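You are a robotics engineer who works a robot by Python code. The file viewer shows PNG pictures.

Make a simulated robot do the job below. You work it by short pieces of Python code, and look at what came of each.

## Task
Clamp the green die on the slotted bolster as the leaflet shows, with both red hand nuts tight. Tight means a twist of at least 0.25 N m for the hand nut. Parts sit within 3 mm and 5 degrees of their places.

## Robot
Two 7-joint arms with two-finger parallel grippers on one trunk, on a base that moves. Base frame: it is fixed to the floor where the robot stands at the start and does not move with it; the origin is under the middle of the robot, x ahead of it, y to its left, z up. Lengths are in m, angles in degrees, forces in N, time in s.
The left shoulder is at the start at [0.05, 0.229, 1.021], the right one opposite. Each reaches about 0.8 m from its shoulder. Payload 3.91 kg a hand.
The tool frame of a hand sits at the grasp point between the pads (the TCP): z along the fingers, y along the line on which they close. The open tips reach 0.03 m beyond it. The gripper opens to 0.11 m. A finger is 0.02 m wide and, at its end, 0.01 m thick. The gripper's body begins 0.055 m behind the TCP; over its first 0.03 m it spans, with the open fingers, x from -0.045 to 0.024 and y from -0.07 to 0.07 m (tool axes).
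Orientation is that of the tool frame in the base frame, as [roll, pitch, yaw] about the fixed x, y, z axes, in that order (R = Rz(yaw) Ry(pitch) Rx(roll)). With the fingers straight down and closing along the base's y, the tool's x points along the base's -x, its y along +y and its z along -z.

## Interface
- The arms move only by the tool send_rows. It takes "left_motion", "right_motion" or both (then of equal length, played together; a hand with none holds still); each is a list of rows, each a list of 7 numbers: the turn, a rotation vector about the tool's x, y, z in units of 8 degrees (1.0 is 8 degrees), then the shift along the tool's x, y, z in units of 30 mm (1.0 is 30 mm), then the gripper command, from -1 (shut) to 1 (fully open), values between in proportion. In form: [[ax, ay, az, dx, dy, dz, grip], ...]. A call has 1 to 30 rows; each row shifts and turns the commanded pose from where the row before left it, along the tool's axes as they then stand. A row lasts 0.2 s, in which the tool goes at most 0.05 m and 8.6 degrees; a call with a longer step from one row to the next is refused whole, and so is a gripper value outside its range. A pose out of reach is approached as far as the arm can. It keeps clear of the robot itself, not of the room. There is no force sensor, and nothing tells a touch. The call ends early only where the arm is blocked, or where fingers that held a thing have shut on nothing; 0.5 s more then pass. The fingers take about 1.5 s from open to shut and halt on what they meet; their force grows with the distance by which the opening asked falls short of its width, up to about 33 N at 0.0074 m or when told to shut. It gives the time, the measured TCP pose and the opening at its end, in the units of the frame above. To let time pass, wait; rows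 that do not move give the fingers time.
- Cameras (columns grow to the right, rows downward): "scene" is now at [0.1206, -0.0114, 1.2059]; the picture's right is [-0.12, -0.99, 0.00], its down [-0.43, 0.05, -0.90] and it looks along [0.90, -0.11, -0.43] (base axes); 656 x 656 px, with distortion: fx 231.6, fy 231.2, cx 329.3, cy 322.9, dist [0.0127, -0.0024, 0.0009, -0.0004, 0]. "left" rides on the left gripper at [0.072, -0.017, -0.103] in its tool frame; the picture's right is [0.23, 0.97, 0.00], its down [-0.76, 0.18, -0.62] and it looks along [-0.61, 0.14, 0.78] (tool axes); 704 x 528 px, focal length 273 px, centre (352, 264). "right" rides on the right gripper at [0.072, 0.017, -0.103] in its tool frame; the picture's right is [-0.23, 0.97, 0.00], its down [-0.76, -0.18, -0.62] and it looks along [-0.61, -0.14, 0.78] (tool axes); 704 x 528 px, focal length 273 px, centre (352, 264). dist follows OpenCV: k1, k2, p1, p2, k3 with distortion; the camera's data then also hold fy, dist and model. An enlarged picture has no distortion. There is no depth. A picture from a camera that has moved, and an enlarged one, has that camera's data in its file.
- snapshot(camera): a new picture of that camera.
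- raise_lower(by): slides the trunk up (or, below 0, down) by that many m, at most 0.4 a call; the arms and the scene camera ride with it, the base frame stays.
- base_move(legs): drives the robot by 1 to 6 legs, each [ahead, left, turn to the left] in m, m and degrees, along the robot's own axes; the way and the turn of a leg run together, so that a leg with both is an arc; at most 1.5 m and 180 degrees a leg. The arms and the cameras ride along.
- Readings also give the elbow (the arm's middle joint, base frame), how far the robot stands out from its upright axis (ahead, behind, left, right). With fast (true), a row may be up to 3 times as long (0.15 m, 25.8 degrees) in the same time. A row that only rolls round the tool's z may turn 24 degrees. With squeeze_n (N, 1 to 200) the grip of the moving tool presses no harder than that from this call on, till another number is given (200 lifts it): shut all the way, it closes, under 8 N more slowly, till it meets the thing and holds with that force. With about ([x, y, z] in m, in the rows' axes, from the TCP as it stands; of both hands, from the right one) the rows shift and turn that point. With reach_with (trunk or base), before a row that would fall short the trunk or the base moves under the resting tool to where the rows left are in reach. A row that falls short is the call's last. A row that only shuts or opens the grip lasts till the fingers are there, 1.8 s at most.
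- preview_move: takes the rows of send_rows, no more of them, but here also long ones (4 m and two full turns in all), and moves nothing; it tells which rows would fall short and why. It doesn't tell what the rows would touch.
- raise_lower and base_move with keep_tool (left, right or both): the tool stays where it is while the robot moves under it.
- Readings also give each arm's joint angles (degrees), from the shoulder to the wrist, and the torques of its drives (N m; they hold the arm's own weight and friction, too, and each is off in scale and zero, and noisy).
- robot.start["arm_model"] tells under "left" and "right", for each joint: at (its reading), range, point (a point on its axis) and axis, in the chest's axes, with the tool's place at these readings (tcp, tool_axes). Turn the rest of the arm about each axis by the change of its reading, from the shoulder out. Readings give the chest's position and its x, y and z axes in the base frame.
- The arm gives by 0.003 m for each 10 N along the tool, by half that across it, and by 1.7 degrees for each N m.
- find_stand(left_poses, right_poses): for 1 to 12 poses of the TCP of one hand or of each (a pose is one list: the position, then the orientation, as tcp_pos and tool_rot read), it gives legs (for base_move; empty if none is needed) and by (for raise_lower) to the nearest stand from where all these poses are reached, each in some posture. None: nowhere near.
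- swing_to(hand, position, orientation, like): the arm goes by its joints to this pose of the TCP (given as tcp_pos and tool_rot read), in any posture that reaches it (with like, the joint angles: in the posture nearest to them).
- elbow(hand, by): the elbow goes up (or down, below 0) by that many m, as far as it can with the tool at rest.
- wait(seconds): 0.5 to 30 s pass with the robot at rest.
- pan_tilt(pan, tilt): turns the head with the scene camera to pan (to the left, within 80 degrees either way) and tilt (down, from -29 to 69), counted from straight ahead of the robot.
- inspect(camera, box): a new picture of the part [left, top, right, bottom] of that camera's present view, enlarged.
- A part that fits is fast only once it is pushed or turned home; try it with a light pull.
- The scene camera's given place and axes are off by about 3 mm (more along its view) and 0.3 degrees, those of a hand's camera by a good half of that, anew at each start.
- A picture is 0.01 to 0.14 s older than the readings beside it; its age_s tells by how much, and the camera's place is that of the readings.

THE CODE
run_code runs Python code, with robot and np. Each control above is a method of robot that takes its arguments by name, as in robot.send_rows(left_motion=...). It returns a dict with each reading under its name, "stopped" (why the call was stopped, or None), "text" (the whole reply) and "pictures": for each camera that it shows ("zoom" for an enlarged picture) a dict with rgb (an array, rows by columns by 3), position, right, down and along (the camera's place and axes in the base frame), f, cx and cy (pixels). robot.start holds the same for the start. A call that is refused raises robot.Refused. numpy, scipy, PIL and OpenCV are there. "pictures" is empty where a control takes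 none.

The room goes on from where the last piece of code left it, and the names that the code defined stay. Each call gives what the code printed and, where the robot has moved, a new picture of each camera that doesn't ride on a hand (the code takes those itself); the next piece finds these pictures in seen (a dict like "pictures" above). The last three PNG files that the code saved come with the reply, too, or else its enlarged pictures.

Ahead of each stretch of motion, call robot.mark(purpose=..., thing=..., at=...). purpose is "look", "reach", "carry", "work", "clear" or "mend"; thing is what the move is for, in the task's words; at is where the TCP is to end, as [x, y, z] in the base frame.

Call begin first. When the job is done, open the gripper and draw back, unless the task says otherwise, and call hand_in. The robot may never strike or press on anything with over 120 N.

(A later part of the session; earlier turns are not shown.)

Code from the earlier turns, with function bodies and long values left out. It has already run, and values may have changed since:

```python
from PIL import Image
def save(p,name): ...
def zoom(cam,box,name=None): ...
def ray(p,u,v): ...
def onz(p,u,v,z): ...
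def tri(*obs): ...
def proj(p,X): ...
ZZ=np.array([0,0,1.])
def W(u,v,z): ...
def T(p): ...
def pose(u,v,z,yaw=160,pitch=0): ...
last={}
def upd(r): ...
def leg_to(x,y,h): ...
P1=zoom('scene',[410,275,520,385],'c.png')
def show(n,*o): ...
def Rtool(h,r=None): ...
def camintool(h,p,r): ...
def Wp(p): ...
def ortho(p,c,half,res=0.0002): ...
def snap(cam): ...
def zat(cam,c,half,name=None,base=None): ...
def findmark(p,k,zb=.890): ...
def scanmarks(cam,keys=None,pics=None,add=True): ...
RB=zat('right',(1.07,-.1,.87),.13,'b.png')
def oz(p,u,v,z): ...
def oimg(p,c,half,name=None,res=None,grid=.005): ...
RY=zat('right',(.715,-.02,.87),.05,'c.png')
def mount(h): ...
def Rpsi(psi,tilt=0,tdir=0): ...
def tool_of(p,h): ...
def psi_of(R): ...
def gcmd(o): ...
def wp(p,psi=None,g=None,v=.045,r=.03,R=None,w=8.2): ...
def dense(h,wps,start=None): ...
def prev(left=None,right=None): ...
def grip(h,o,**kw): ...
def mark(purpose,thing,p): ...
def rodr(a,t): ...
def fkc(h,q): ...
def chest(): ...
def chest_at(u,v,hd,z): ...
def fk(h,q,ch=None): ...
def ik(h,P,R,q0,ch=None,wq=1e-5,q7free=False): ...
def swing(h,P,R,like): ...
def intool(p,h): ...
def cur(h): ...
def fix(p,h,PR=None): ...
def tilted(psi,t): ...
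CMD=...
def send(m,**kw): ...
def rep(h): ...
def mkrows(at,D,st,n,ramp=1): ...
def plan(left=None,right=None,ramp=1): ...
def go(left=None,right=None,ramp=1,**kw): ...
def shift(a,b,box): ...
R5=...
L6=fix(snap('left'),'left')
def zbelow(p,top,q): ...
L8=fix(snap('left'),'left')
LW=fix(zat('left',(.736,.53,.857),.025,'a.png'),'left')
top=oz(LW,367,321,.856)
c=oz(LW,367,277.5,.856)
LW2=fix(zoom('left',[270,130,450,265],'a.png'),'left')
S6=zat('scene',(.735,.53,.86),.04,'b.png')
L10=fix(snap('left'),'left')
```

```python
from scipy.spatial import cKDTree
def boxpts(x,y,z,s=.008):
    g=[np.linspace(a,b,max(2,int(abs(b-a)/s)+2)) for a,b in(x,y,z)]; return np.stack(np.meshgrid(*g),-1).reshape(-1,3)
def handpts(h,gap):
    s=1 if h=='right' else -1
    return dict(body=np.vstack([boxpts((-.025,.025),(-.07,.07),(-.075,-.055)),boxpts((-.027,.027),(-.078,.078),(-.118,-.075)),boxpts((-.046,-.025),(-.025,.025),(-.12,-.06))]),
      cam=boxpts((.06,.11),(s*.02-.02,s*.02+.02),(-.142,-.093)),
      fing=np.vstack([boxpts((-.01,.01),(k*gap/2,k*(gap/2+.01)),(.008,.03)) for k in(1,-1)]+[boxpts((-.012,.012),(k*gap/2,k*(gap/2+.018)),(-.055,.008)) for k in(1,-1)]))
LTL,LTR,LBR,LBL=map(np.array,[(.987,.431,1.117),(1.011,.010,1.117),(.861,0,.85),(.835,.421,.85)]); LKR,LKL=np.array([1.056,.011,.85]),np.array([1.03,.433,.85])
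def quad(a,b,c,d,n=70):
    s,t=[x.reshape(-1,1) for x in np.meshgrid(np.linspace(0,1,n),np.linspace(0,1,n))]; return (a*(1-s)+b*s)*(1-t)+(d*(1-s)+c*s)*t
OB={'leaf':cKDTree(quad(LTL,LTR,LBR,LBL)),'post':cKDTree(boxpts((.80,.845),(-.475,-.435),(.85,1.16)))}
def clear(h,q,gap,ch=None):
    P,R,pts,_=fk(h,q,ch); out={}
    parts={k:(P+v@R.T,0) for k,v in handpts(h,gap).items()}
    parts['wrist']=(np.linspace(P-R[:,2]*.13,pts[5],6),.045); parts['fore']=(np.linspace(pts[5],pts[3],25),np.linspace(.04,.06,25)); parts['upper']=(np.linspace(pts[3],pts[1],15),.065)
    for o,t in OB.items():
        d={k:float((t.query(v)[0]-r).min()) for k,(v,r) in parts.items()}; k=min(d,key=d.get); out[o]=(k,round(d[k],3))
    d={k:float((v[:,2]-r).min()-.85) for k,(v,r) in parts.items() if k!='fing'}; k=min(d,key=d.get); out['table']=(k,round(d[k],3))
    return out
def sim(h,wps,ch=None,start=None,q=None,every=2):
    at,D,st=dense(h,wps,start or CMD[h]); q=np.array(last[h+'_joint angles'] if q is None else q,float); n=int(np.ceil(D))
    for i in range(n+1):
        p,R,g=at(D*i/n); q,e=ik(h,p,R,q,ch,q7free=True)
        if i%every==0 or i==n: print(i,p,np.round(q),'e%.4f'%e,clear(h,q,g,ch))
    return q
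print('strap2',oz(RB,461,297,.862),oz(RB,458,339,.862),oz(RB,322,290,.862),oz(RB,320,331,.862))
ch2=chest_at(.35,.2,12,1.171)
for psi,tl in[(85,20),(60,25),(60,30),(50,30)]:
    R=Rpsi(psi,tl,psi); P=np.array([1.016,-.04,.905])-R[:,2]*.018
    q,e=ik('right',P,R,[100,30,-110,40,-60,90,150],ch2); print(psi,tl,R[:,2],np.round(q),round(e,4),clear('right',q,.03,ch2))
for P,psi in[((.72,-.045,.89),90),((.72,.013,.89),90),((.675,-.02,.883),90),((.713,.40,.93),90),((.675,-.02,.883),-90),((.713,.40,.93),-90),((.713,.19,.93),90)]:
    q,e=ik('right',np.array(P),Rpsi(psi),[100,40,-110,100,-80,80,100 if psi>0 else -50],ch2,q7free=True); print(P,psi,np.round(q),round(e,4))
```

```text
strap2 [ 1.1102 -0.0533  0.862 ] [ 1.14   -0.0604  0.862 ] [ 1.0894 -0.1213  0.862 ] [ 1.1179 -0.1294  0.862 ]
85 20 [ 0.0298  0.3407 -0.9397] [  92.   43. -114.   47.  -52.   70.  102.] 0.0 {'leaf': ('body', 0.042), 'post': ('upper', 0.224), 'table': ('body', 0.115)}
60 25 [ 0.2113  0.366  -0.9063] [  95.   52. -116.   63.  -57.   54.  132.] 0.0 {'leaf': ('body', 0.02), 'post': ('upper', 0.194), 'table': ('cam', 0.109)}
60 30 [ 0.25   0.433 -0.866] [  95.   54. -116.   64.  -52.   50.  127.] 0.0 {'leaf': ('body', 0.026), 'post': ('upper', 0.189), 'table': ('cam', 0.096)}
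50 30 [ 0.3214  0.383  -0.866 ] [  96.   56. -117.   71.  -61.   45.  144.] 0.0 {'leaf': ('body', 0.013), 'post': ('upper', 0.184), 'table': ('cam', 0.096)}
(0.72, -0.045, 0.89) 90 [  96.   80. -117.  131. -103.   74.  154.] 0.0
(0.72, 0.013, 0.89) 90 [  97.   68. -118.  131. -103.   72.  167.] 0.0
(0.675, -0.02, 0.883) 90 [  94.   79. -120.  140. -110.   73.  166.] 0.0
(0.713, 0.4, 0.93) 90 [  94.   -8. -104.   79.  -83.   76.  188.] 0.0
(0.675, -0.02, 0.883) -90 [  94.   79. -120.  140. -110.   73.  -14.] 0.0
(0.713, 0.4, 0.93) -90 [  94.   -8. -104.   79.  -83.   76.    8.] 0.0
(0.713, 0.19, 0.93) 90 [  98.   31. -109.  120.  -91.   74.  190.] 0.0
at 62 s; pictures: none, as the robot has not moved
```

```python
for ch2 in (chest_at(.34,.2,10,1.171),chest_at(.34,.15,0,1.171)):
  for psi,tl in[(-95,40),(-105,40),(-115,40),(-115,45),(-125,45),(-115,35)]:
    R=Rpsi(psi,tl,psi+180); P=np.array([1.016,-.04,.905])-R[:,2]*.015
    q,e=ik('right',P,R,[100,30,-110,40,-60,90,-50],ch2); print(psi,tl,np.round(q),round(e,4),clear('right',q,.03,ch2))
    R=Rpsi(psi+4.5,tl,psi+184.5); P=np.array([.711,.105,.925])-R[:,2]*.015
    q,e=ik('right',P,R,q,ch2); print('    slot',np.round(q),round(e,4),clear('right',q,.03,ch2))
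```

```text
-95 40 [  83.   35. -113.   23.  -26.   78.  -99.] 0.0 {'leaf': ('cam', 0.048), 'post': ('fore', 0.234), 'table': ('body', 0.083)}
    slot [  91.   74. -110.  130.  -81.   39.  -34.] 0.0 {'leaf': ('body', 0.123), 'post': ('upper', 0.198), 'table': ('body', 0.103)}
-105 40 [  88.   44. -116.   42.  -27.   62.  -87.] 0.0 {'leaf': ('cam', 0.05), 'post': ('fore', 0.209), 'table': ('body', 0.083)}
    slot [  93.   75. -114.  134.  -95.   35.  -14.] 0.0 {'leaf': ('fing', 0.132), 'post': ('upper', 0.202), 'table': ('body', 0.103)}
-115 40 [  91.   49. -117.   54.  -32.   51.  -75.] 0.0 {'leaf': ('body', 0.04), 'post': ('fore', 0.196), 'table': ('body', 0.083)}
    slot [  94.   76. -117.  139. -114.   35.   10.] 0.0 {'leaf': ('fing', 0.133), 'post': ('upper', 0.203), 'table': ('body', 0.103)}
-115 45 [  89.   50. -117.   54.  -24.   49.  -82.] 0.0 {'leaf': ('body', 0.045), 'post': ('fore', 0.19), 'table': ('body', 0.076)}
    slot [  92.   78. -118.  139. -115.   28.    8.] 0.0 {'leaf': ('fing', 0.132), 'post': ('upper', 0.211), 'table': ('body', 0.096)}
-125 45 [  91.   54. -118.   64.  -31.   37.  -68.] 0.0 {'leaf': ('body', 0.032), 'post': ('fore', 0.185), 'table': ('body', 0.076)}
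    slot [  92.   77. -120.  143. -139.   33.   36.] 0.0 {'leaf': ('fing', 0.133), 'post': ('upper', 0.208), 'table': ('body', 0.096)}
-115 35 [  91.   48. -116.   54.  -39.   53.  -69.] 0.0 {'leaf': ('body', 0.035), 'post': ('fore', 0.202), 'table': ('body', 0.09)}
    slot [  96.   72. -116.  139. -111.   41.   12.] 0.0 {'leaf': ('fing', 0.133), 'post': ('upper', 0.196), 'table': ('body', 0.11)}
-95 40 [  81.   12. -103.    8.  -36.   79.  -97.] 0.0143 {'leaf': ('cam', 0.037), 'post': ('fore', 0.238), 'table': ('body', 0.084)}
    slot [  86.   49. -103.  121.  -84.   40.  -25.] 0.0 {'leaf': ('body', 0.123), 'post': ('upper', 0.17), 'table': ('body', 0.103)}
-105 40 [  83.   17. -112.   19.  -28.   69.  -87.] 0.0 {'leaf': ('cam', 0.05), 'post': ('fore', 0.225), 'table': ('body', 0.083)}
    slot [  92.   49. -111.  126.  -99.   34.   -3.] 0.0 {'leaf': ('fing', 0.132), 'post': ('upper', 0.17), 'table': ('body', 0.103)}
-115 40 [  87.   26. -113.   40.  -32.   53.  -72.] 0.0 {'leaf': ('body', 0.04), 'post': ('fore', 0.196), 'table': ('body', 0.083)}
    slot [  93.   48. -113.  130. -117.   34.   23.] 0.0 {'leaf': ('fing', 0.133), 'post': ('upper', 0.17), 'table': ('body', 0.103)}
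-115 45 [  86.   28. -114.   41.  -25.   51.  -78.] 0.0 {'leaf': ('body', 0.045), 'post': ('fore', 0.188), 'table': ('body', 0.076)}
    slot [  91.   51. -114.  130. -123.   29.   24.] 0.0 {'leaf': ('fing', 0.132), 'post': ('upper', 0.172), 'table': ('body', 0.096)}
-125 45 [  88.   33. -115.   54.  -32.   38.  -64.] 0.0 {'leaf': ('body', 0.032), 'post': ('fore', 0.178), 'table': ('body', 0.076)}
    slot [  92.   49. -116.  134. -142.   36.   50.] 0.0 {'leaf': ('fing', 0.133), 'post': ('upper', 0.17), 'table': ('body', 0.096)}
-115 35 [  88.   24. -113.   39.  -39.   56.  -67.] 0.0 {'leaf': ('body', 0.035), 'post': ('fore', 0.205), 'table': ('body', 0.09)}
    slot [  95.   46. -112.  129. -112.   40.   22.] 0.0 {'leaf': ('fing', 0.133), 'post': ('upper', 0.169), 'table': ('body', 0.11)}
at 62 s; pictures: none, as the robot has not moved
```

```python
def drive(u,v,hd,**kw):
    p=W(u,v,0); r=upd(robot.base_move(legs=[leg_to(p[0],p[1],hd-20)],**kw)); print(r['stopped'],'robot',T([*r['robot x, y, heading'][:2],0]),r['robot x, y, heading'][2]+20,'chest',chest()[0])
    for h in CMD: CMD[h]=cur(h); rep(h)
Rb=Rpsi(-105,40,75); Pb=np.array([1.015,-.041,.905])-Rb[:,2]*.015
mark('reach','right T-bolt',Pb)
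drive(.335,.2,10)
path=[wp((.85,-.10,1.05),R=Rpsi(-75,20,75),r=.06),wp(Pb-Rb[:,2]*.075+ZZ*.01,R=Rb,g=.032)]
sim('right',path+[wp(Pb,R=Rb)],every=1)
```

```text
None robot [0.335  0.2012 0.    ] 10.0 chest [0.3352 0.1982 1.1731]
right P [0.7962 0.0862 1.0605] psi -30.16 z [ 0.0038 -0.003 ] gap 0.0388 | meas-cmd mm [0. 0. 0.] deg [0. 0. 0.] 
   q [114.0, 45.5, -105.8, 107.4, -74.0, 86.9, -80.8] tq [10.7, -1.1, 7.75, -2.59, 0.08, 0.16, 0.06] elb [ 0.6694 -0.1865  1.2606]
left P [0.687  0.5434 1.0201] psi 99.80 z [-0.0009 -0.0006] gap 0.0243 | meas-cmd mm [0. 0. 0.] deg [0. 0. 0.] 
   q [113.1, 62.8, -110.3, 114.9, -80.4, 86.1, -40.2] tq [9.89, -2.29, 5.2, -1.25, 0.12, 0.02, 0.01] elb [0.4461 0.7193 1.2281]
0 [0.7962 0.0862 1.0605] [ 114.   45. -106.  107.  -74.   87.  -81.] e0.0000 {'leaf': ('fing', 0.119), 'post': ('upper', 0.233), 'table': ('upper', 0.258)}
1 [0.8047 0.0569 1.0588] [ 114.   52. -106.  107.  -74.   86.  -80.] e0.0000 {'leaf': ('fing', 0.111), 'post': ('upper', 0.217), 'table': ('upper', 0.258)}
2 [0.8131 0.0277 1.0572] [ 114.   57. -107.  107.  -73.   84.  -79.] e0.0000 {'leaf': ('fing', 0.103), 'post': ('upper', 0.207), 'table': ('body', 0.254)}
3 [ 0.8216 -0.0016  1.0555] [ 114.   62. -108.  105.  -73.   83.  -78.] e0.0000 {'leaf': ('fing', 0.095), 'post': ('upper', 0.202), 'table': ('body', 0.249)}
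4 [ 0.83   -0.0308  1.0539] [ 114.   67. -108.  103.  -72.   82.  -77.] e0.0000 {'leaf': ('fing', 0.089), 'post': ('upper', 0.203), 'table': ('body', 0.244)}
5 [ 0.8394 -0.0587  1.0518] [ 114.   71. -109.  101.  -71.   81.  -77.] e0.0000 {'leaf': ('fing', 0.092), 'post': ('fore', 0.202), 'table': ('body', 0.238)}
6 [ 0.8533 -0.0796  1.0471] [ 113.   73. -109.   97.  -70.   79.  -75.] e0.0000 {'leaf': ('fing', 0.09), 'post': ('fore', 0.193), 'table': ('body', 0.23)}
7 [ 0.8742 -0.0938  1.039 ] [ 112.   72. -110.   90.  -66.   76.  -76.] e0.0000 {'leaf': ('fing', 0.087), 'post': ('fore', 0.18), 'table': ('body', 0.22)}
8 [ 0.9025 -0.0989  1.0269] [ 109.   68. -112.   81.  -59.   73.  -78.] e0.0000 {'leaf': ('fing', 0.082), 'post': ('fore', 0.168), 'table': ('body', 0.206)}
9 [ 0.9346 -0.0982  1.0127] [ 105.   63. -113.   71.  -51.   70.  -80.] e0.0000 {'leaf': ('fing', 0.08), 'post': ('fore', 0.163), 'table': ('body', 0.188)}
10 [ 0.9667 -0.0976  0.9986] [ 101.   57. -115.   59.  -42.   69.  -82.] e0.0000 {'leaf': ('fing', 0.074), 'post': ('fore', 0.164), 'table': ('body', 0.169)}
11 [ 0.9936 -0.0932  0.9816] [  96.   52. -116.   48.  -32.   68.  -84.] e0.0000 {'leaf': ('fing', 0.079), 'post': ('fore', 0.173), 'table': ('body', 0.148)}
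12 [ 1.0062 -0.074   0.9508] [  92.   47. -117.   43.  -28.   66.  -87.] e0.0000 {'leaf': ('cam', 0.061), 'post': ('fore', 0.192), 'table': ('body', 0.117)}
13 [ 1.0125 -0.0503  0.9165] [  88.   42. -118.   40.  -25.   63.  -89.] e0.0000 {'leaf': ('cam', 0.05), 'post': ('fore', 0.212), 'table': ('body', 0.083)}
at 64 s; pictures: scene
```

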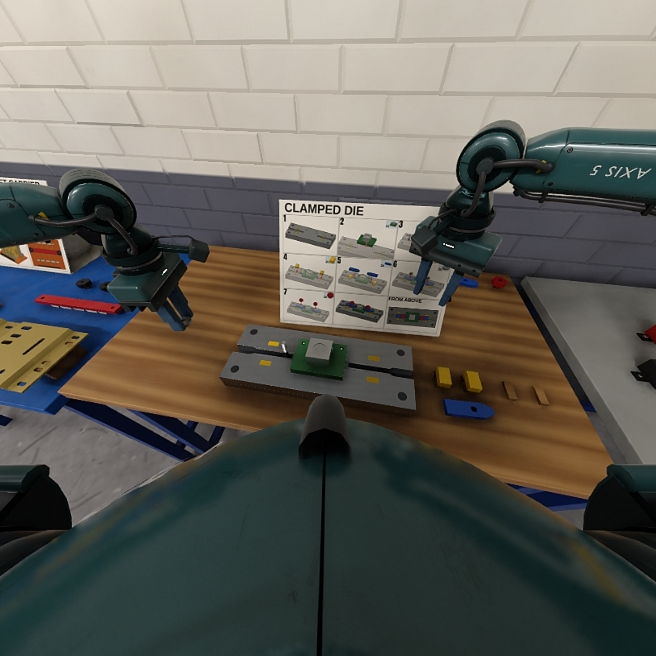

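```python
scanmarks('scene')
prev(right=path+[wp(Pb,R=Rb)])
go(right=path)
R7=fix(snap('right'),'right'); save(R7,'a.png'); RB3=fix(zat('right',(1.015,-.04,.89),.035,'b.png'),'right')
```

```text
scene dFL [0.6609 0.4596 0.89  ] 254
scene dBL [0.7646 0.4593 0.89  ] 256
scene dFR [0.6602 0.1106 0.89  ] 253
scene dBR [0.764  0.1103 0.89  ] 255
scene yFL [0.6862 0.4006 0.89  ] 266
scene yBL [0.7391 0.4006 0.89  ] 266
scene yFR [0.6857 0.1694 0.89  ] 264
scene yBR [0.7387 0.1693 0.89  ] 265
rows 14
every row is in reach
right P [ 1.0003 -0.0983  0.9837] psi -104.85 z [0.1656 0.6222] gap 0.033 | meas-cmd mm [ 0.3 -1.4 -0.3] deg [ 0.06 -0.07  0.15] 
   q [89.6, 51.3, -100.5, 44.2, -42.4, 73.0, -81.7] tq [12.24, -0.33, 6.42, -1.5, 0.73, 0.17, 0.06] elb [ 0.6713 -0.2107  1.1652]
at 67 s; pictures: scene, a.png, b.png
```

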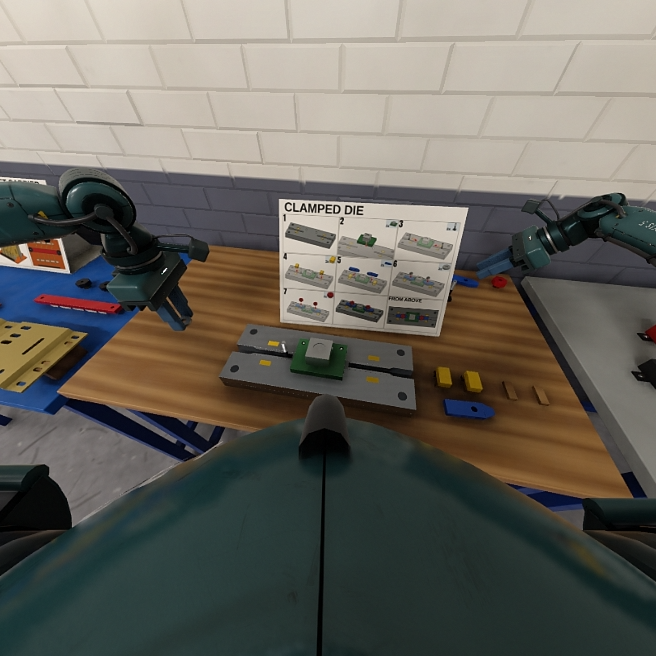

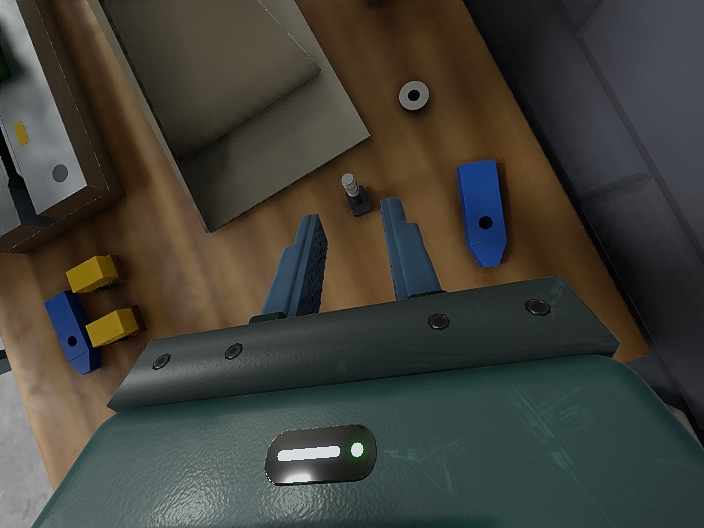

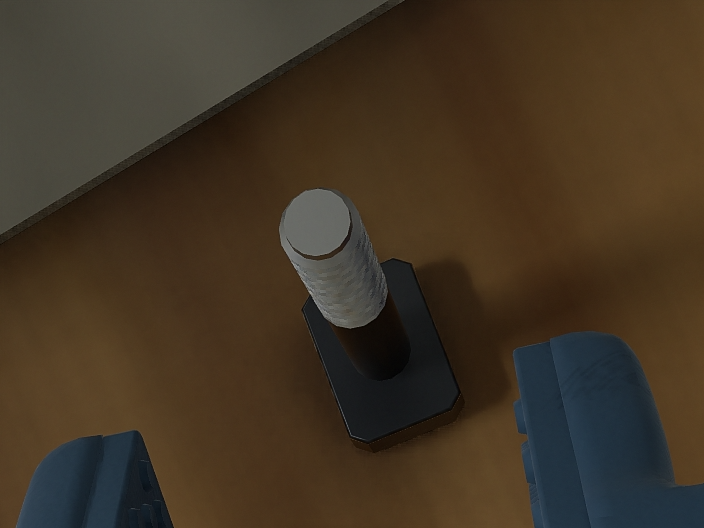

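```python
RN=fix(zoom('right',[320,0,440,90]),'right'); im=RN['rgb'].astype(float); Image.fromarray((255*(im/255)**.6).astype('uint8')).save('a.png')
print('dark',oz(R7,377,3,.85),'washer',oz(R7,414,95.5,.855),'base corner',oz(R7,370,135,.852),'wedge',oz(R7,319,71,.852),oz(R7,180,160,.852),'table back',oz(R7,463,0,.85),oz(R7,649,356,.85),'cam',T(R7['position']))
print('strap',oz(R7,486,222,.862),oz(R7,458,166,.862),oz(R7,496,160,.862),oz(R7,470,246,.862),oz(R7,507,240,.862))
print('top',oz(RB3,318,221,.92))
hs=[oz(RB3,*q,.8585) for q in[(301,308),(351,436),(461,394),(412,264)]]; print(np.array(hs),np.mean(hs,0))
for a,b in[(1,0),(2,3)]: d=hs[b]-hs[a]; print(np.degrees(np.arctan2(d[1],d[0])))
```

```text
dark [1.1084 0.1227 0.85  ] washer [1.0989 0.0214 0.855 ] base corner [1.0484 0.0094 0.852 ] wedge [1.0312 0.0909 0.852 ] [0.8612 0.0828 0.852 ] table back [1.1762 0.0819 0.85  ] [ 1.1732 -0.2678  0.85  ] cam [ 1.0137 -0.1134  1.1089]
strap [ 1.1026 -0.1115  0.862 ] [ 1.1028 -0.0572  0.862 ] [ 1.1325 -0.0671  0.862 ] [ 1.0821 -0.1245  0.862 ] [ 1.1111 -0.1328  0.862 ]
top [ 1.0124 -0.0437  0.92  ]
[[ 1.0039 -0.0321  0.8585]
 [ 1.0025 -0.0538  0.8585]
 [ 1.0205 -0.0555  0.8585]
 [ 1.0222 -0.0339  0.8585]] [ 1.0122 -0.0438  0.8585]
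86.34465871176607
85.4091638700949
at 67 s; pictures: a.png
```

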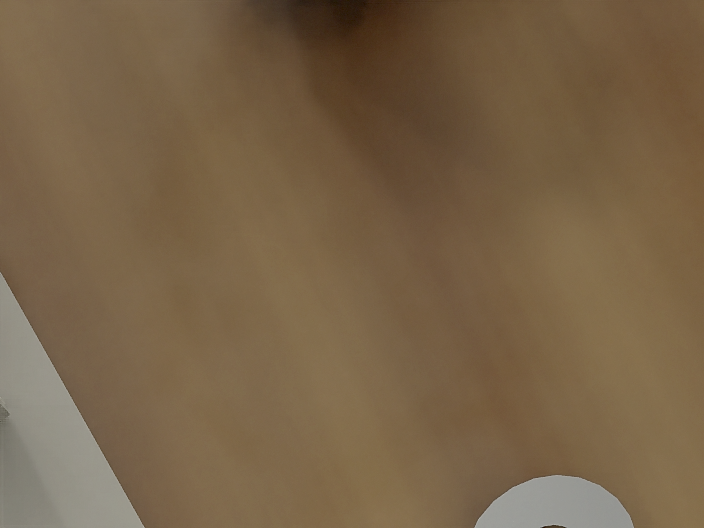

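```python
Pb=np.array([1.0122,-.043,.903])-Rb@np.array([-.002,0,.014])
go(right=[wp(Pb,R=Rb,g=.028,v=.018)])
RB4=fix(zoom('right',[260,110,440,280],'a.png'),'right'); R8=fix(snap('right'),'right'); save(R8,'b.png')
```

```text
right P [ 1.0106 -0.0514  0.9152] psi -104.82 z [0.1653 0.6229] gap 0.0298 | meas-cmd mm [ 0.3 -1.2  0.2] deg [ 0.11 -0.07  0.18] 
   q [82.6, 44.4, -102.5, 40.8, -38.1, 65.0, -84.7] tq [13.44, 1.57, 6.16, -1.52, 0.66, 0.05, 0.05] elb [ 0.688  -0.1776  1.1367]
at 68 s; pictures: scene, a.png, b.png
```

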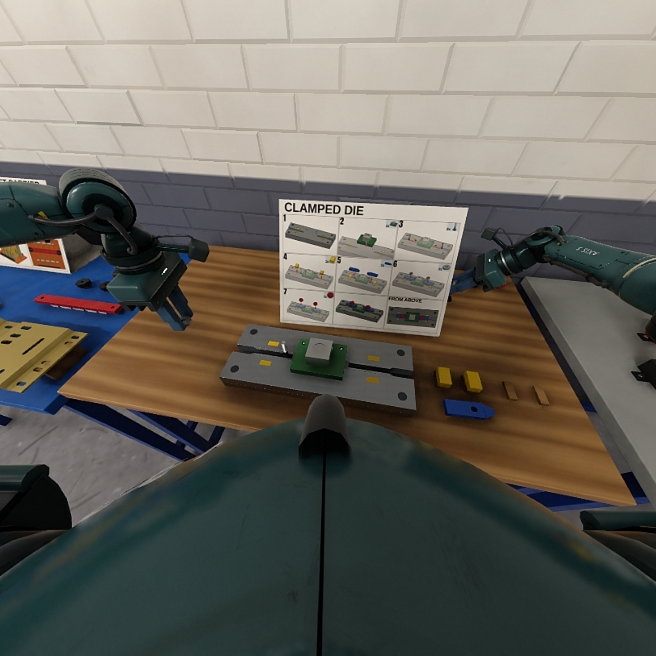

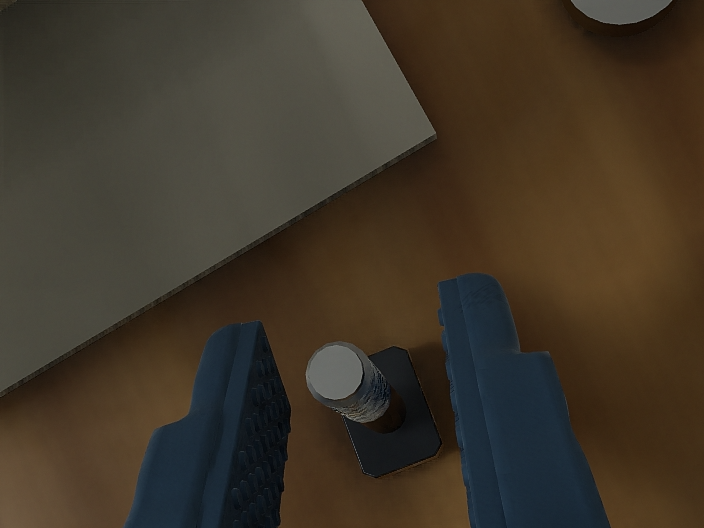

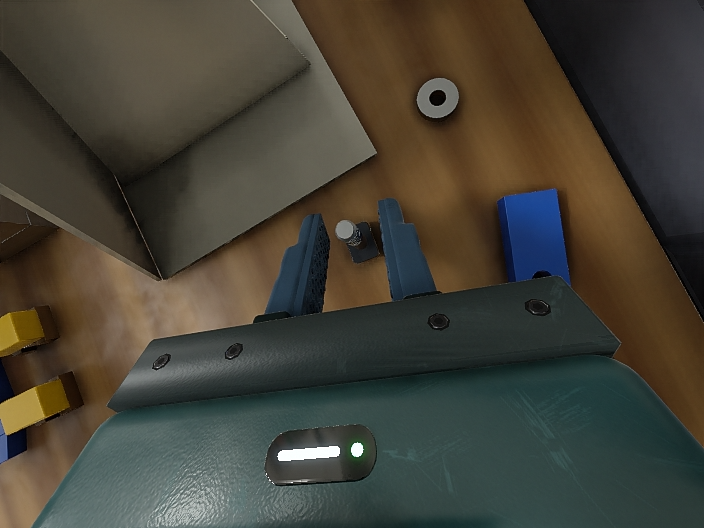

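```python
P,R=RB4['PR']; X=oz(RB4,334.5,372,.92); b=R.T@(X-ZZ*.017-P); print(X,b)
assert abs(b[1])<.002
grip('right',0); rep('right')
RB5=fix(zoom('right',[300,190,420,280],'a.png'),'right')
dz=rodr([0,0,1],np.radians(4.1)); off=dz@(Pb-np.array([X[0],X[1],.85])); Rb2=dz@Rb
Pm=np.array([.7097,.103,.870])+off; print(Pm)
mark('carry','right T-bolt',Pm)
path=[wp(Pb+[-.01,-.02,.06],v=.025),wp((.80,-.06,1.0),r=.08,v=.035),wp(Pm+[0,0,.06],R=Rb2,v=.035,r=.02),wp(Pm+[0,0,.032],v=.02)]
sim('right',path,every=3)
go(right=path,ramp=2)
RB6=fix(zoom('right',[300,190,420,280],'b.png'),'right'); R9=fix(snap('right'),'right'); S6=zat('scene',(.713,.12,.90),.06,'c.png')
```

```text
[ 1.0121 -0.0422  0.92  ] [-0.0008 -0.0009  0.0153]
right gap 0.0088
right P [ 1.011  -0.0513  0.9166] psi -104.93 z [0.1672 0.6236] gap 0.0088 | meas-cmd mm [ 0.8 -1.1  1.6] deg [ 0.19 -0.12  0.07] 
   q [82.7, 44.4, -102.5, 40.9, -38.1, 65.0, -84.6] tq [13.25, 0.75, 5.49, -1.45, 0.57, 0.17, 0.1] elb [ 0.688  -0.1776  1.1367]
[0.7084 0.0949 0.935 ]
0 [ 1.0103 -0.0502  0.915 ] [  83.   45. -103.   42.  -39.   65.  -84.] e0.0000 {'leaf': ('cam', 0.049), 'post': ('fore', 0.206), 'table': ('body', 0.081)}
3 [ 0.9842 -0.0688  0.9752] [  89.   55. -100.   56.  -45.   66.  -75.] e0.0000 {'leaf': ('cam', 0.058), 'post': ('fore', 0.174), 'table': ('body', 0.142)}
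6 [ 0.8827 -0.0642  0.9897] [ 92.  75. -99.  90. -55.  59. -61.] e0.0000 {'leaf': ('fing', 0.052), 'post': ('fore', 0.166), 'table': ('body', 0.156)}
9 [ 0.7948 -0.0333  0.9978] [ 93.  87. -98. 114. -63.  55. -48.] e0.0000 {'leaf': ('fing', 0.108), 'post': ('fore', 0.207), 'table': ('body', 0.164)}
12 [0.7365 0.0474 0.9965] [ 92.  83. -99. 130. -76.  48. -28.] e0.0000 {'leaf': ('body', 0.146), 'post': ('upper', 0.231), 'table': ('body', 0.163)}
15 [0.7084 0.0949 0.967 ] [  88.   76. -102.  136.  -91.   41.  -14.] e0.0000 {'leaf': ('body', 0.151), 'post': ('upper', 0.207), 'table': ('body', 0.133)}
right P [0.7086 0.0939 0.9667] psi -100.92 z [0.1221 0.6303] gap 0.0087 | meas-cmd mm [ 0.2 -1.  -0.3] deg [-0.06 -0.02 -0.02] 
   q [97.4, 76.0, -112.2, 135.6, -90.6, 39.0, -13.9] tq [6.57, -1.44, 7.27, 0.99, 0.17, -0.34, 0.1] elb [ 0.5659 -0.2952  1.1759]
at 73 s; pictures: scene, a.png, b.png, c.png
```

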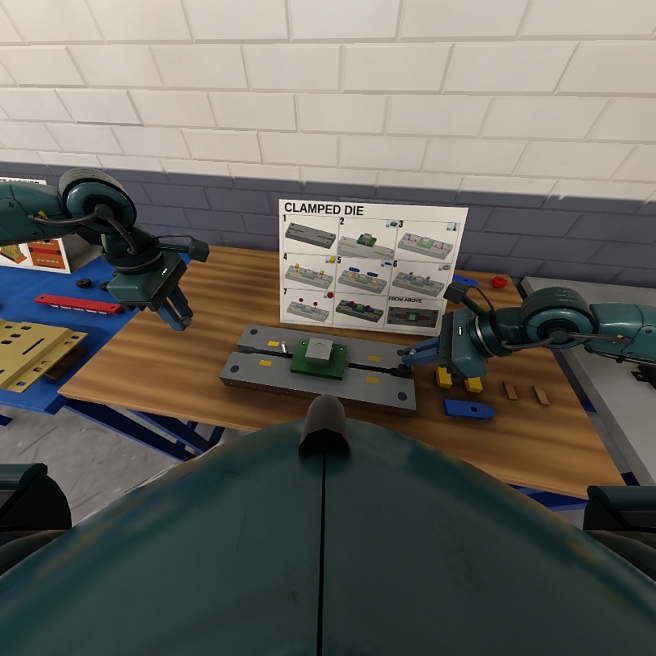

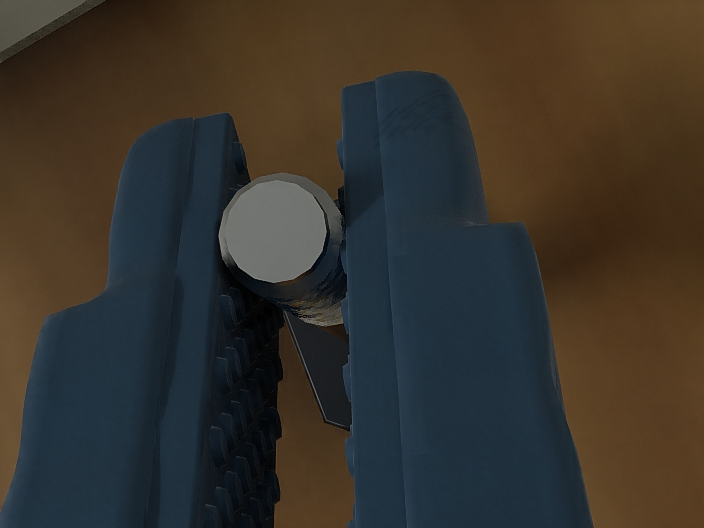

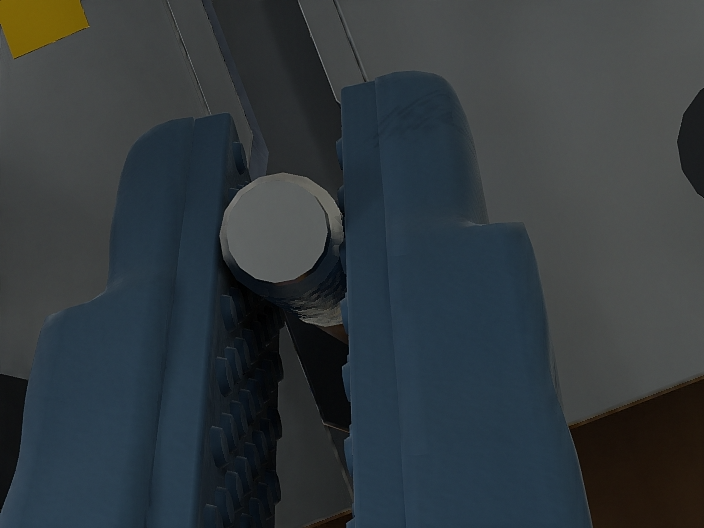

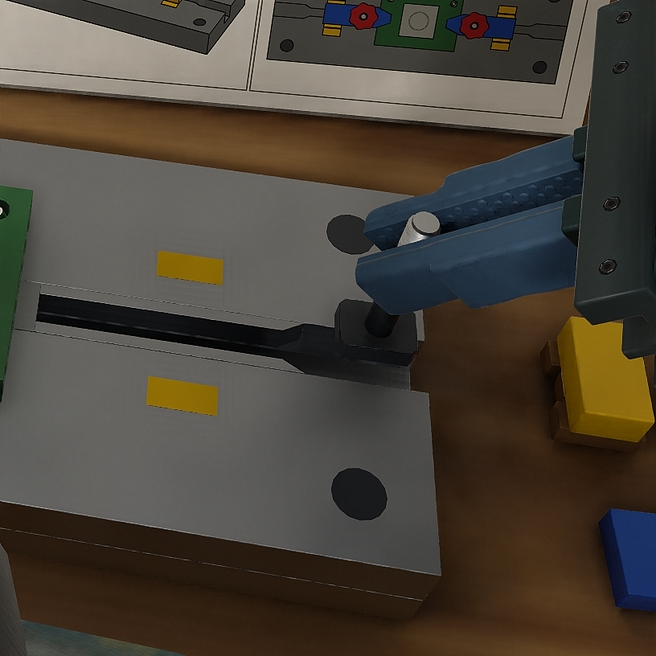

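```python
zh=.8585+.9667-.9158
print('head edge',oz(RB6,285,318,zh),oz(RB6,325,422,zh),'top',oz(RB6,277.5,231,zh+.0615))
print('slot',oz(RB6,166,0,.89),oz(RB6,210,112,.89),oz(RB6,335,0,.89),oz(RB6,366,80,.89),oz(RB6,352,498,.89))
for k in['dFR','dBR','yFR','yBR']: print(k,findmark(R9,k),findmark(S6,k))
print('scene head',oz(S6,341,300,zh),oz(S6,342,345,zh),oz(S6,409,353,zh),oz(S6,335,338,zh),oz(S6,417,347,zh),'top',oz(S6,425,223,zh+.0615))
show('top',(RB6,277.5,231),(S6,425,223))
```

```text
head edge [0.7017 0.1049 0.9094] [0.7017 0.092  0.9094] top [0.7108 0.1029 0.9709]
slot [0.6996 0.1518 0.89  ] [0.6998 0.136  0.89  ] [0.7199 0.143  0.89  ] [0.7199 0.1319 0.89  ] [0.6992 0.083  0.89  ]
dFR (array([0.6559, 0.1081, 0.89  ]), np.float64(165.93)) (array([0.6599, 0.1104, 0.89  ]), np.float64(252.70000000000002))
dBR (array([0.7609, 0.1068, 0.89  ]), np.float64(241.4)) (array([0.7618, 0.1017, 0.89  ]), np.float64(732.4300000000001))
yFR (array([0.6833, 0.1651, 0.89  ]), np.float64(252.68)) (array([0.6855, 0.1693, 0.89  ]), np.float64(263.86))
yBR (array([0.7356, 0.165 , 0.89  ]), np.float64(251.59)) (array([0.7385, 0.1691, 0.89  ]), np.float64(263.96))
scene head [0.7208 0.1189 0.9094] [0.7028 0.119  0.9094] [0.7036 0.0969 0.9094] [0.7052 0.1213 0.9094] [0.7064 0.0941 0.9094] top [0.7119 0.1072 0.9709]
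top [0.7117 0.1051 0.9696] [2.1 2.1]
at 73 s; pictures: none, as the robot has not moved
```

```python
Pm2=Pm+[-.0008,.002,0]
go(right=[wp(Pm2+[0,0,.024],v=.005,r=.003),wp(Pm2,v=.005)])
RB6=fix(zoom('right',[300,190,420,280],'a.png'),'right'); S6=zat('scene',(.713,.12,.90),.06,'b.png')
```

```text
right P [0.7076 0.096  0.9353] psi -100.91 z [0.1226 0.6297] gap 0.0087 | meas-cmd mm [-0.  -0.9  0.2] deg [-0.11 -0.07 -0.01] 
   q [92.5, 74.1, -114.2, 134.0, -97.0, 34.6, -12.4] tq [6.08, -0.74, 6.78, 1.94, 0.08, -0.45, 0.11] elb [ 0.5754 -0.287   1.1686]
at 75 s; pictures: scene, a.png, b.png
```

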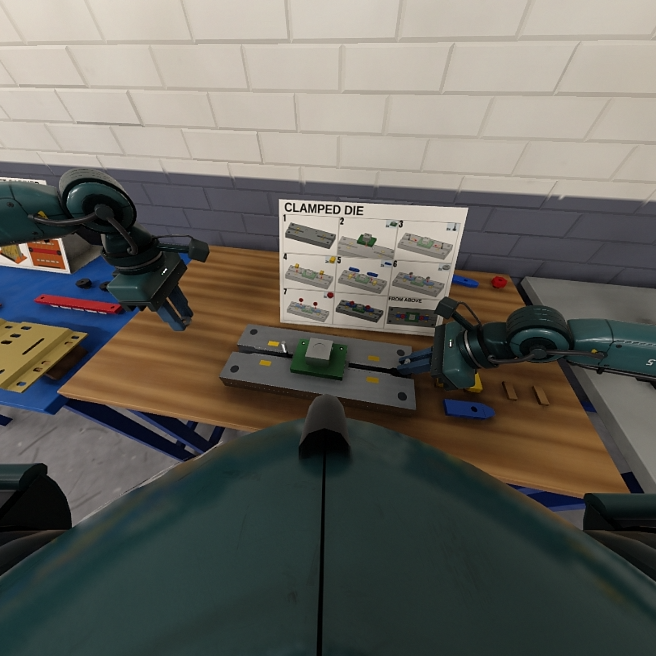

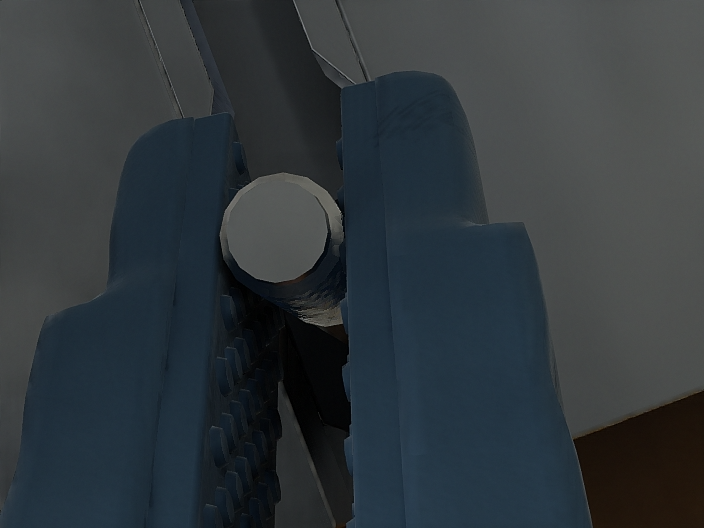

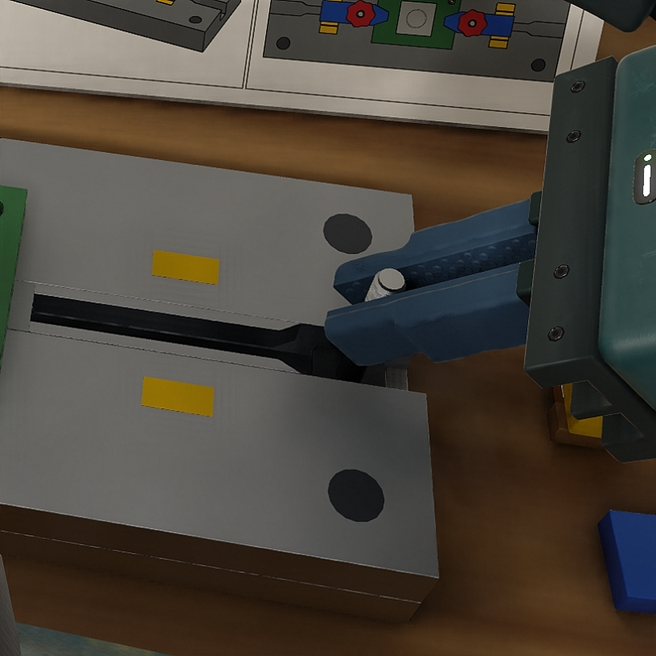

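```python
grip('right',.028)
mark('reach','right T-bolt',(.7097,.084,.9235))
go(right=[wp((.7097,.085,.9235),-90)])
grip('right',0)
RB7=fix(zoom('right',[250,110,480,282],'a.png'),'right')
mark('work','right T-bolt',(.7097,.192,.9235))
go(right=[wp((.7097,.112,.9235),v=.004)])
RB8=fix(zoom('right',[250,110,480,282],'b.png'),'right'); S6=zat('scene',(.713,.14,.90),.06,'c.png')
```

```text
right gap 0.0278
right P [0.7111 0.0846 0.9235] psi -90.08 z [ 0.0037 -0.0012] gap 0.0278 | meas-cmd mm [ 1.4 -0.4  0. ] deg [-0.07 -0.21 -0.08] 
   q [103.0, 48.1, -117.3, 126.7, -93.7, 70.8, -2.8] tq [9.34, -0.77, 6.53, -0.35, 0.14, 0.24, 0.11] elb [ 0.676  -0.1958  1.2109]
right gap 0.0003
right P [0.7107 0.1111 0.9235] psi -90.09 z [ 0.0034 -0.0018] gap 0.0003 | meas-cmd mm [ 1.  -0.9 -0. ] deg [-0.1  -0.2  -0.09] 
   q [101.7, 42.6, -115.5, 124.6, -93.0, 70.8, 0.6] tq [9.21, -0.73, 7.19, -0.45, 0.04, 0.13, 0.04] elb [ 0.6915 -0.1746  1.2118]
at 80 s; pictures: scene, a.png, b.png, c.png
```

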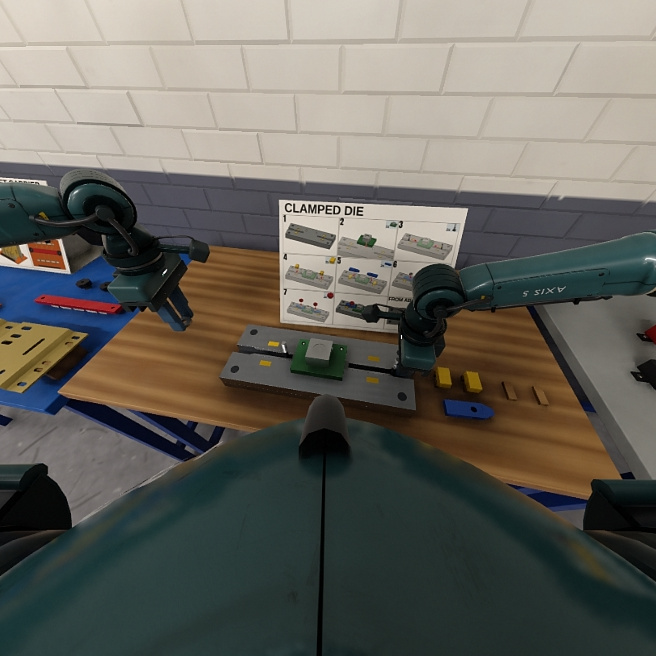

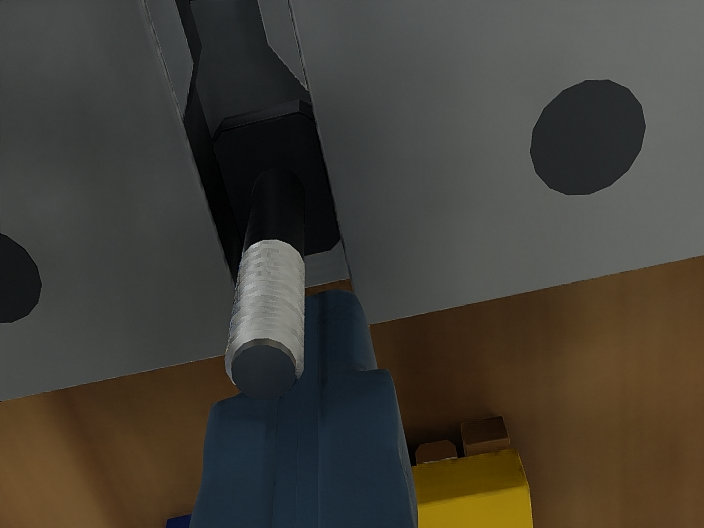

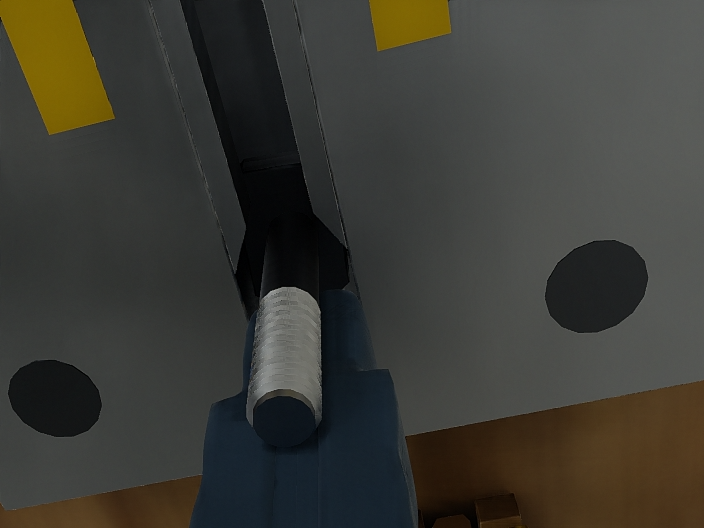

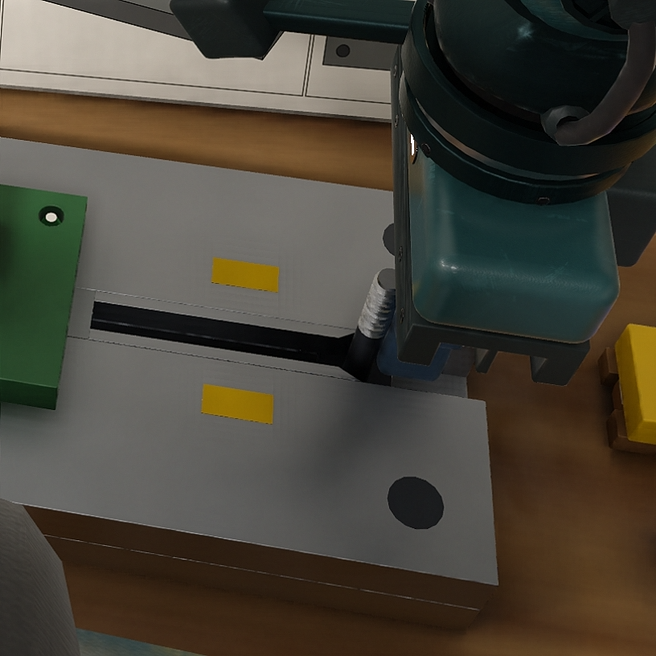

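```python
R9=fix(snap('right'),'right'); d1=findmark(R9,'dFR'); d2=findmark(R9,'dBR'); b=oz(RB8,283,422,.9385); print(d1,d2,b)
bs=oz(S6,366,354,.89); print(bs,findmark(S6,'dFR'))
rem=(d1[0][1]+d2[0][1])/2+.0995-b[1]; print(rem)
go(right=[wp((.7092,.112+rem-.001,.9235),v=.006)])
RB8=fix(zoom('right',[250,110,480,282],'b.png'),'right'); S6=zat('scene',(.713,.22,.90),.06,'c.png')
```

```text
(array([0.6583, 0.1067, 0.89  ]), np.float64(248.29)) (array([0.7617, 0.1067, 0.89  ]), np.float64(249.98000000000002)) [0.7101 0.1237 0.9385]
[0.7127 0.1257 0.89  ] (array([0.66  , 0.1105, 0.89  ]), np.float64(252.19))
0.08245281376645686
right P [0.7099 0.1937 0.9244] psi -90.16 z [ 0.0019 -0.0019] gap 0.0003 | meas-cmd mm [0.7 0.3 0.9] deg [-0.11 -0.11 -0.16] 
   q [99.9, 26.6, -111.7, 115.5, -89.4, 70.8, 7.1] tq [10.31, -0.12, 7.46, -0.68, 0.05, 0.13, 0.07] elb [ 0.7258 -0.0929  1.2127]
at 84 s; pictures: scene, b.png, c.png
```

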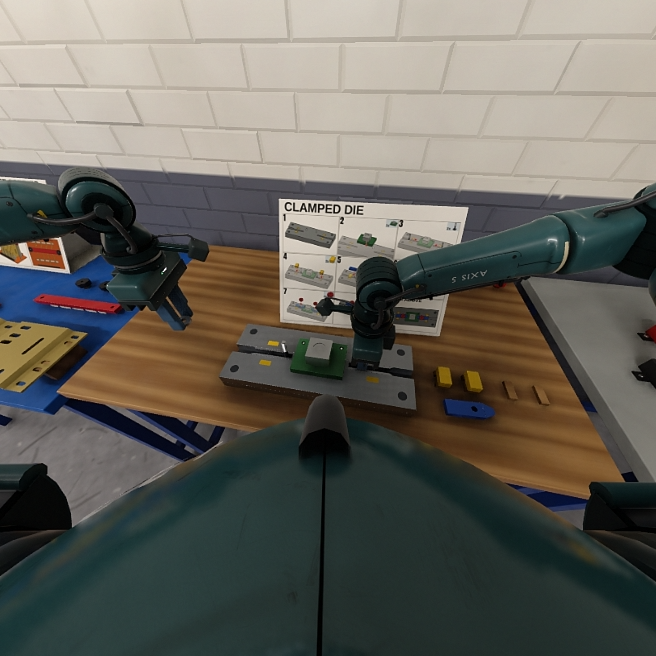

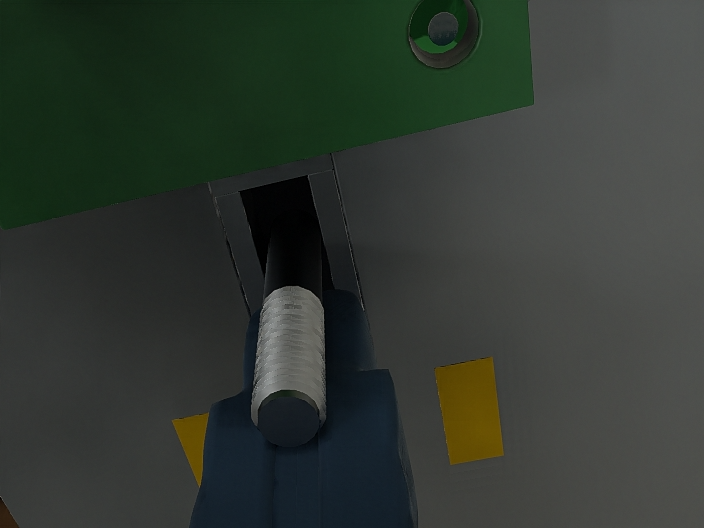

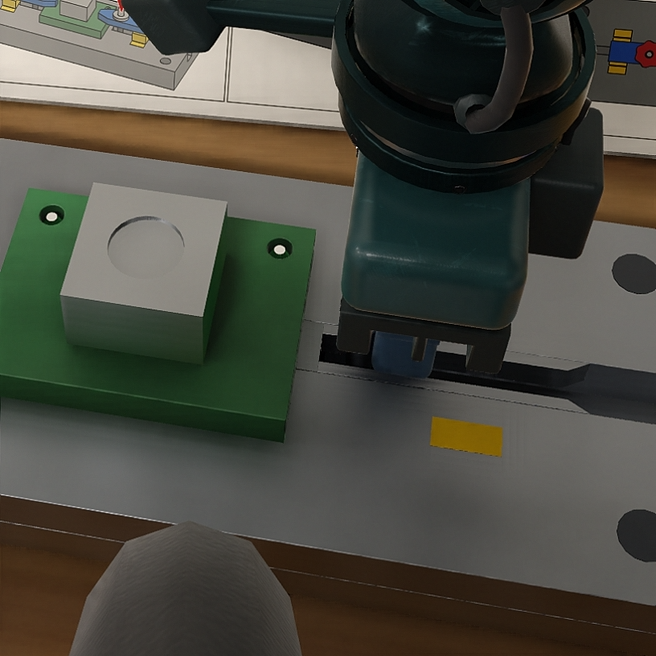

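```python
b=oz(RB8,288.5,421,.9385); e=(oz(RB8,240,192,.889)+oz(RB8,307,175,.889))/2; pin=oz(RB8,443,28,.904); print(b,e,pin,'offset',e[1]-b[1]+.062,pin[1]-b[1]+.043)
y1=[show('y1',(RY,453,381),(P1,112,342)),show('y1',(RY,527,364),(P1,57,341)),show('y1',(RY,505,234),(P1,81,417)),show('y1',(RY,429,251),(P1,140,417))]
y2=[show('y2',(RY,268,424),(P1,257,343)),show('y2',(RY,341,407),(P1,203,342)),show('y2',(RY,311,280),(P1,232,418)),show('y2',(RY,237,298),(P1,291,418))]
print(np.mean(y1,0),np.mean(y2,0))
show('strap hole',(RY,266,130),(P1,264,522)); show('heel',(RY,430,14),(P1,142,563));show('heel',(RY,455,127),(P1,116,496)); show('sh',(RY,193,93),(P1,330,554));show('sh',(RY,224,201),(P1,296,488))
SY=zat('scene',(.71,-.02,.87),.06,'a.png')
```

```text
[0.7098 0.2057 0.9385] [0.7096 0.2194 0.889 ] [0.7388 0.2393 0.904 ] offset 0.07574016720111929 0.0766346011732988
y1 [0.7541 0.0027 0.873 ] [0.1 0.1]
y1 [0.7538 0.0263 0.874 ] [0. 0.]
y1 [0.7153 0.0261 0.8727] [0.1 0.1]
y1 [0.7145 0.003  0.8738] [0.1 0.1]
y2 [ 0.7537 -0.0579  0.8731] [0.2 0.2]
y2 [ 0.7528 -0.0338  0.8752] [0.5 0.5]
y2 [ 0.7144 -0.0338  0.8736] [0.2 0.2]
y2 [ 0.7141 -0.0571  0.874 ] [0.2 0.2]
[0.7344 0.0145 0.8734] [ 0.7337 -0.0456  0.874 ]
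strap hole [ 0.674  -0.0376  0.8603] [0. 0.]
heel [0.6558 0.0155 0.8605] [0.2 0.2]
heel [0.6857 0.0169 0.8609] [0.2 0.2]
sh [ 0.6591 -0.056   0.8624] [0.6 0.6]
sh [ 0.6894 -0.0551  0.8612] [0.4 0.4]
at 84 s; pictures: a.png
```

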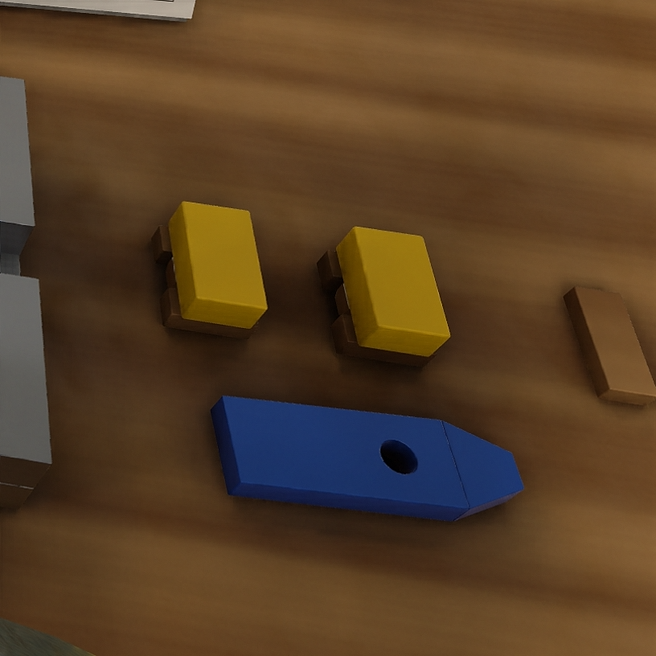

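```python
go(right=[wp(CMD['right'][0]+[0,.0017,0],v=.003)])
mark('reach','yellow block',(.7315,.0135,.891))
go(right=[wp((.7095,.183,.929),v=.015,r=.005),wp((.731,.0135,.94),g=.056,v=.035)])
RY1=fix(zat('right',(.7315,.0115,.87),.03,'a.png'),'right'); S6=zat('scene',(.713,.284,.91),.1,'b.png')
```

```text
right P [0.7103 0.1938 0.9241] psi -90.11 z [ 0.0031 -0.0008] gap 0.0003 | meas-cmd mm [ 1.1 -1.3  0.6] deg [-0.05 -0.18 -0.11] 
   q [99.9, 26.5, -111.7, 115.4, -89.4, 70.8, 7.2] tq [10.25, -0.52, 7.46, -0.96, 0.1, 0.09, 0.08] elb [ 0.7233 -0.0921  1.2142]
right P [0.7321 0.0122 0.9408] psi -89.92 z [-0.0001  0.0019] gap 0.0558 | meas-cmd mm [ 1.1 -1.3  0.8] deg [0.11 0.   0.08] 
   q [106.8, 63.1, -117.9, 126.3, -91.5, 75.1, -18.6] tq [8.23, -2.71, 6.91, -0.04, 0.05, 0.25, 0.1] elb [ 0.6212 -0.2576  1.2085]
at 86 s; pictures: scene, a.png, b.png
```

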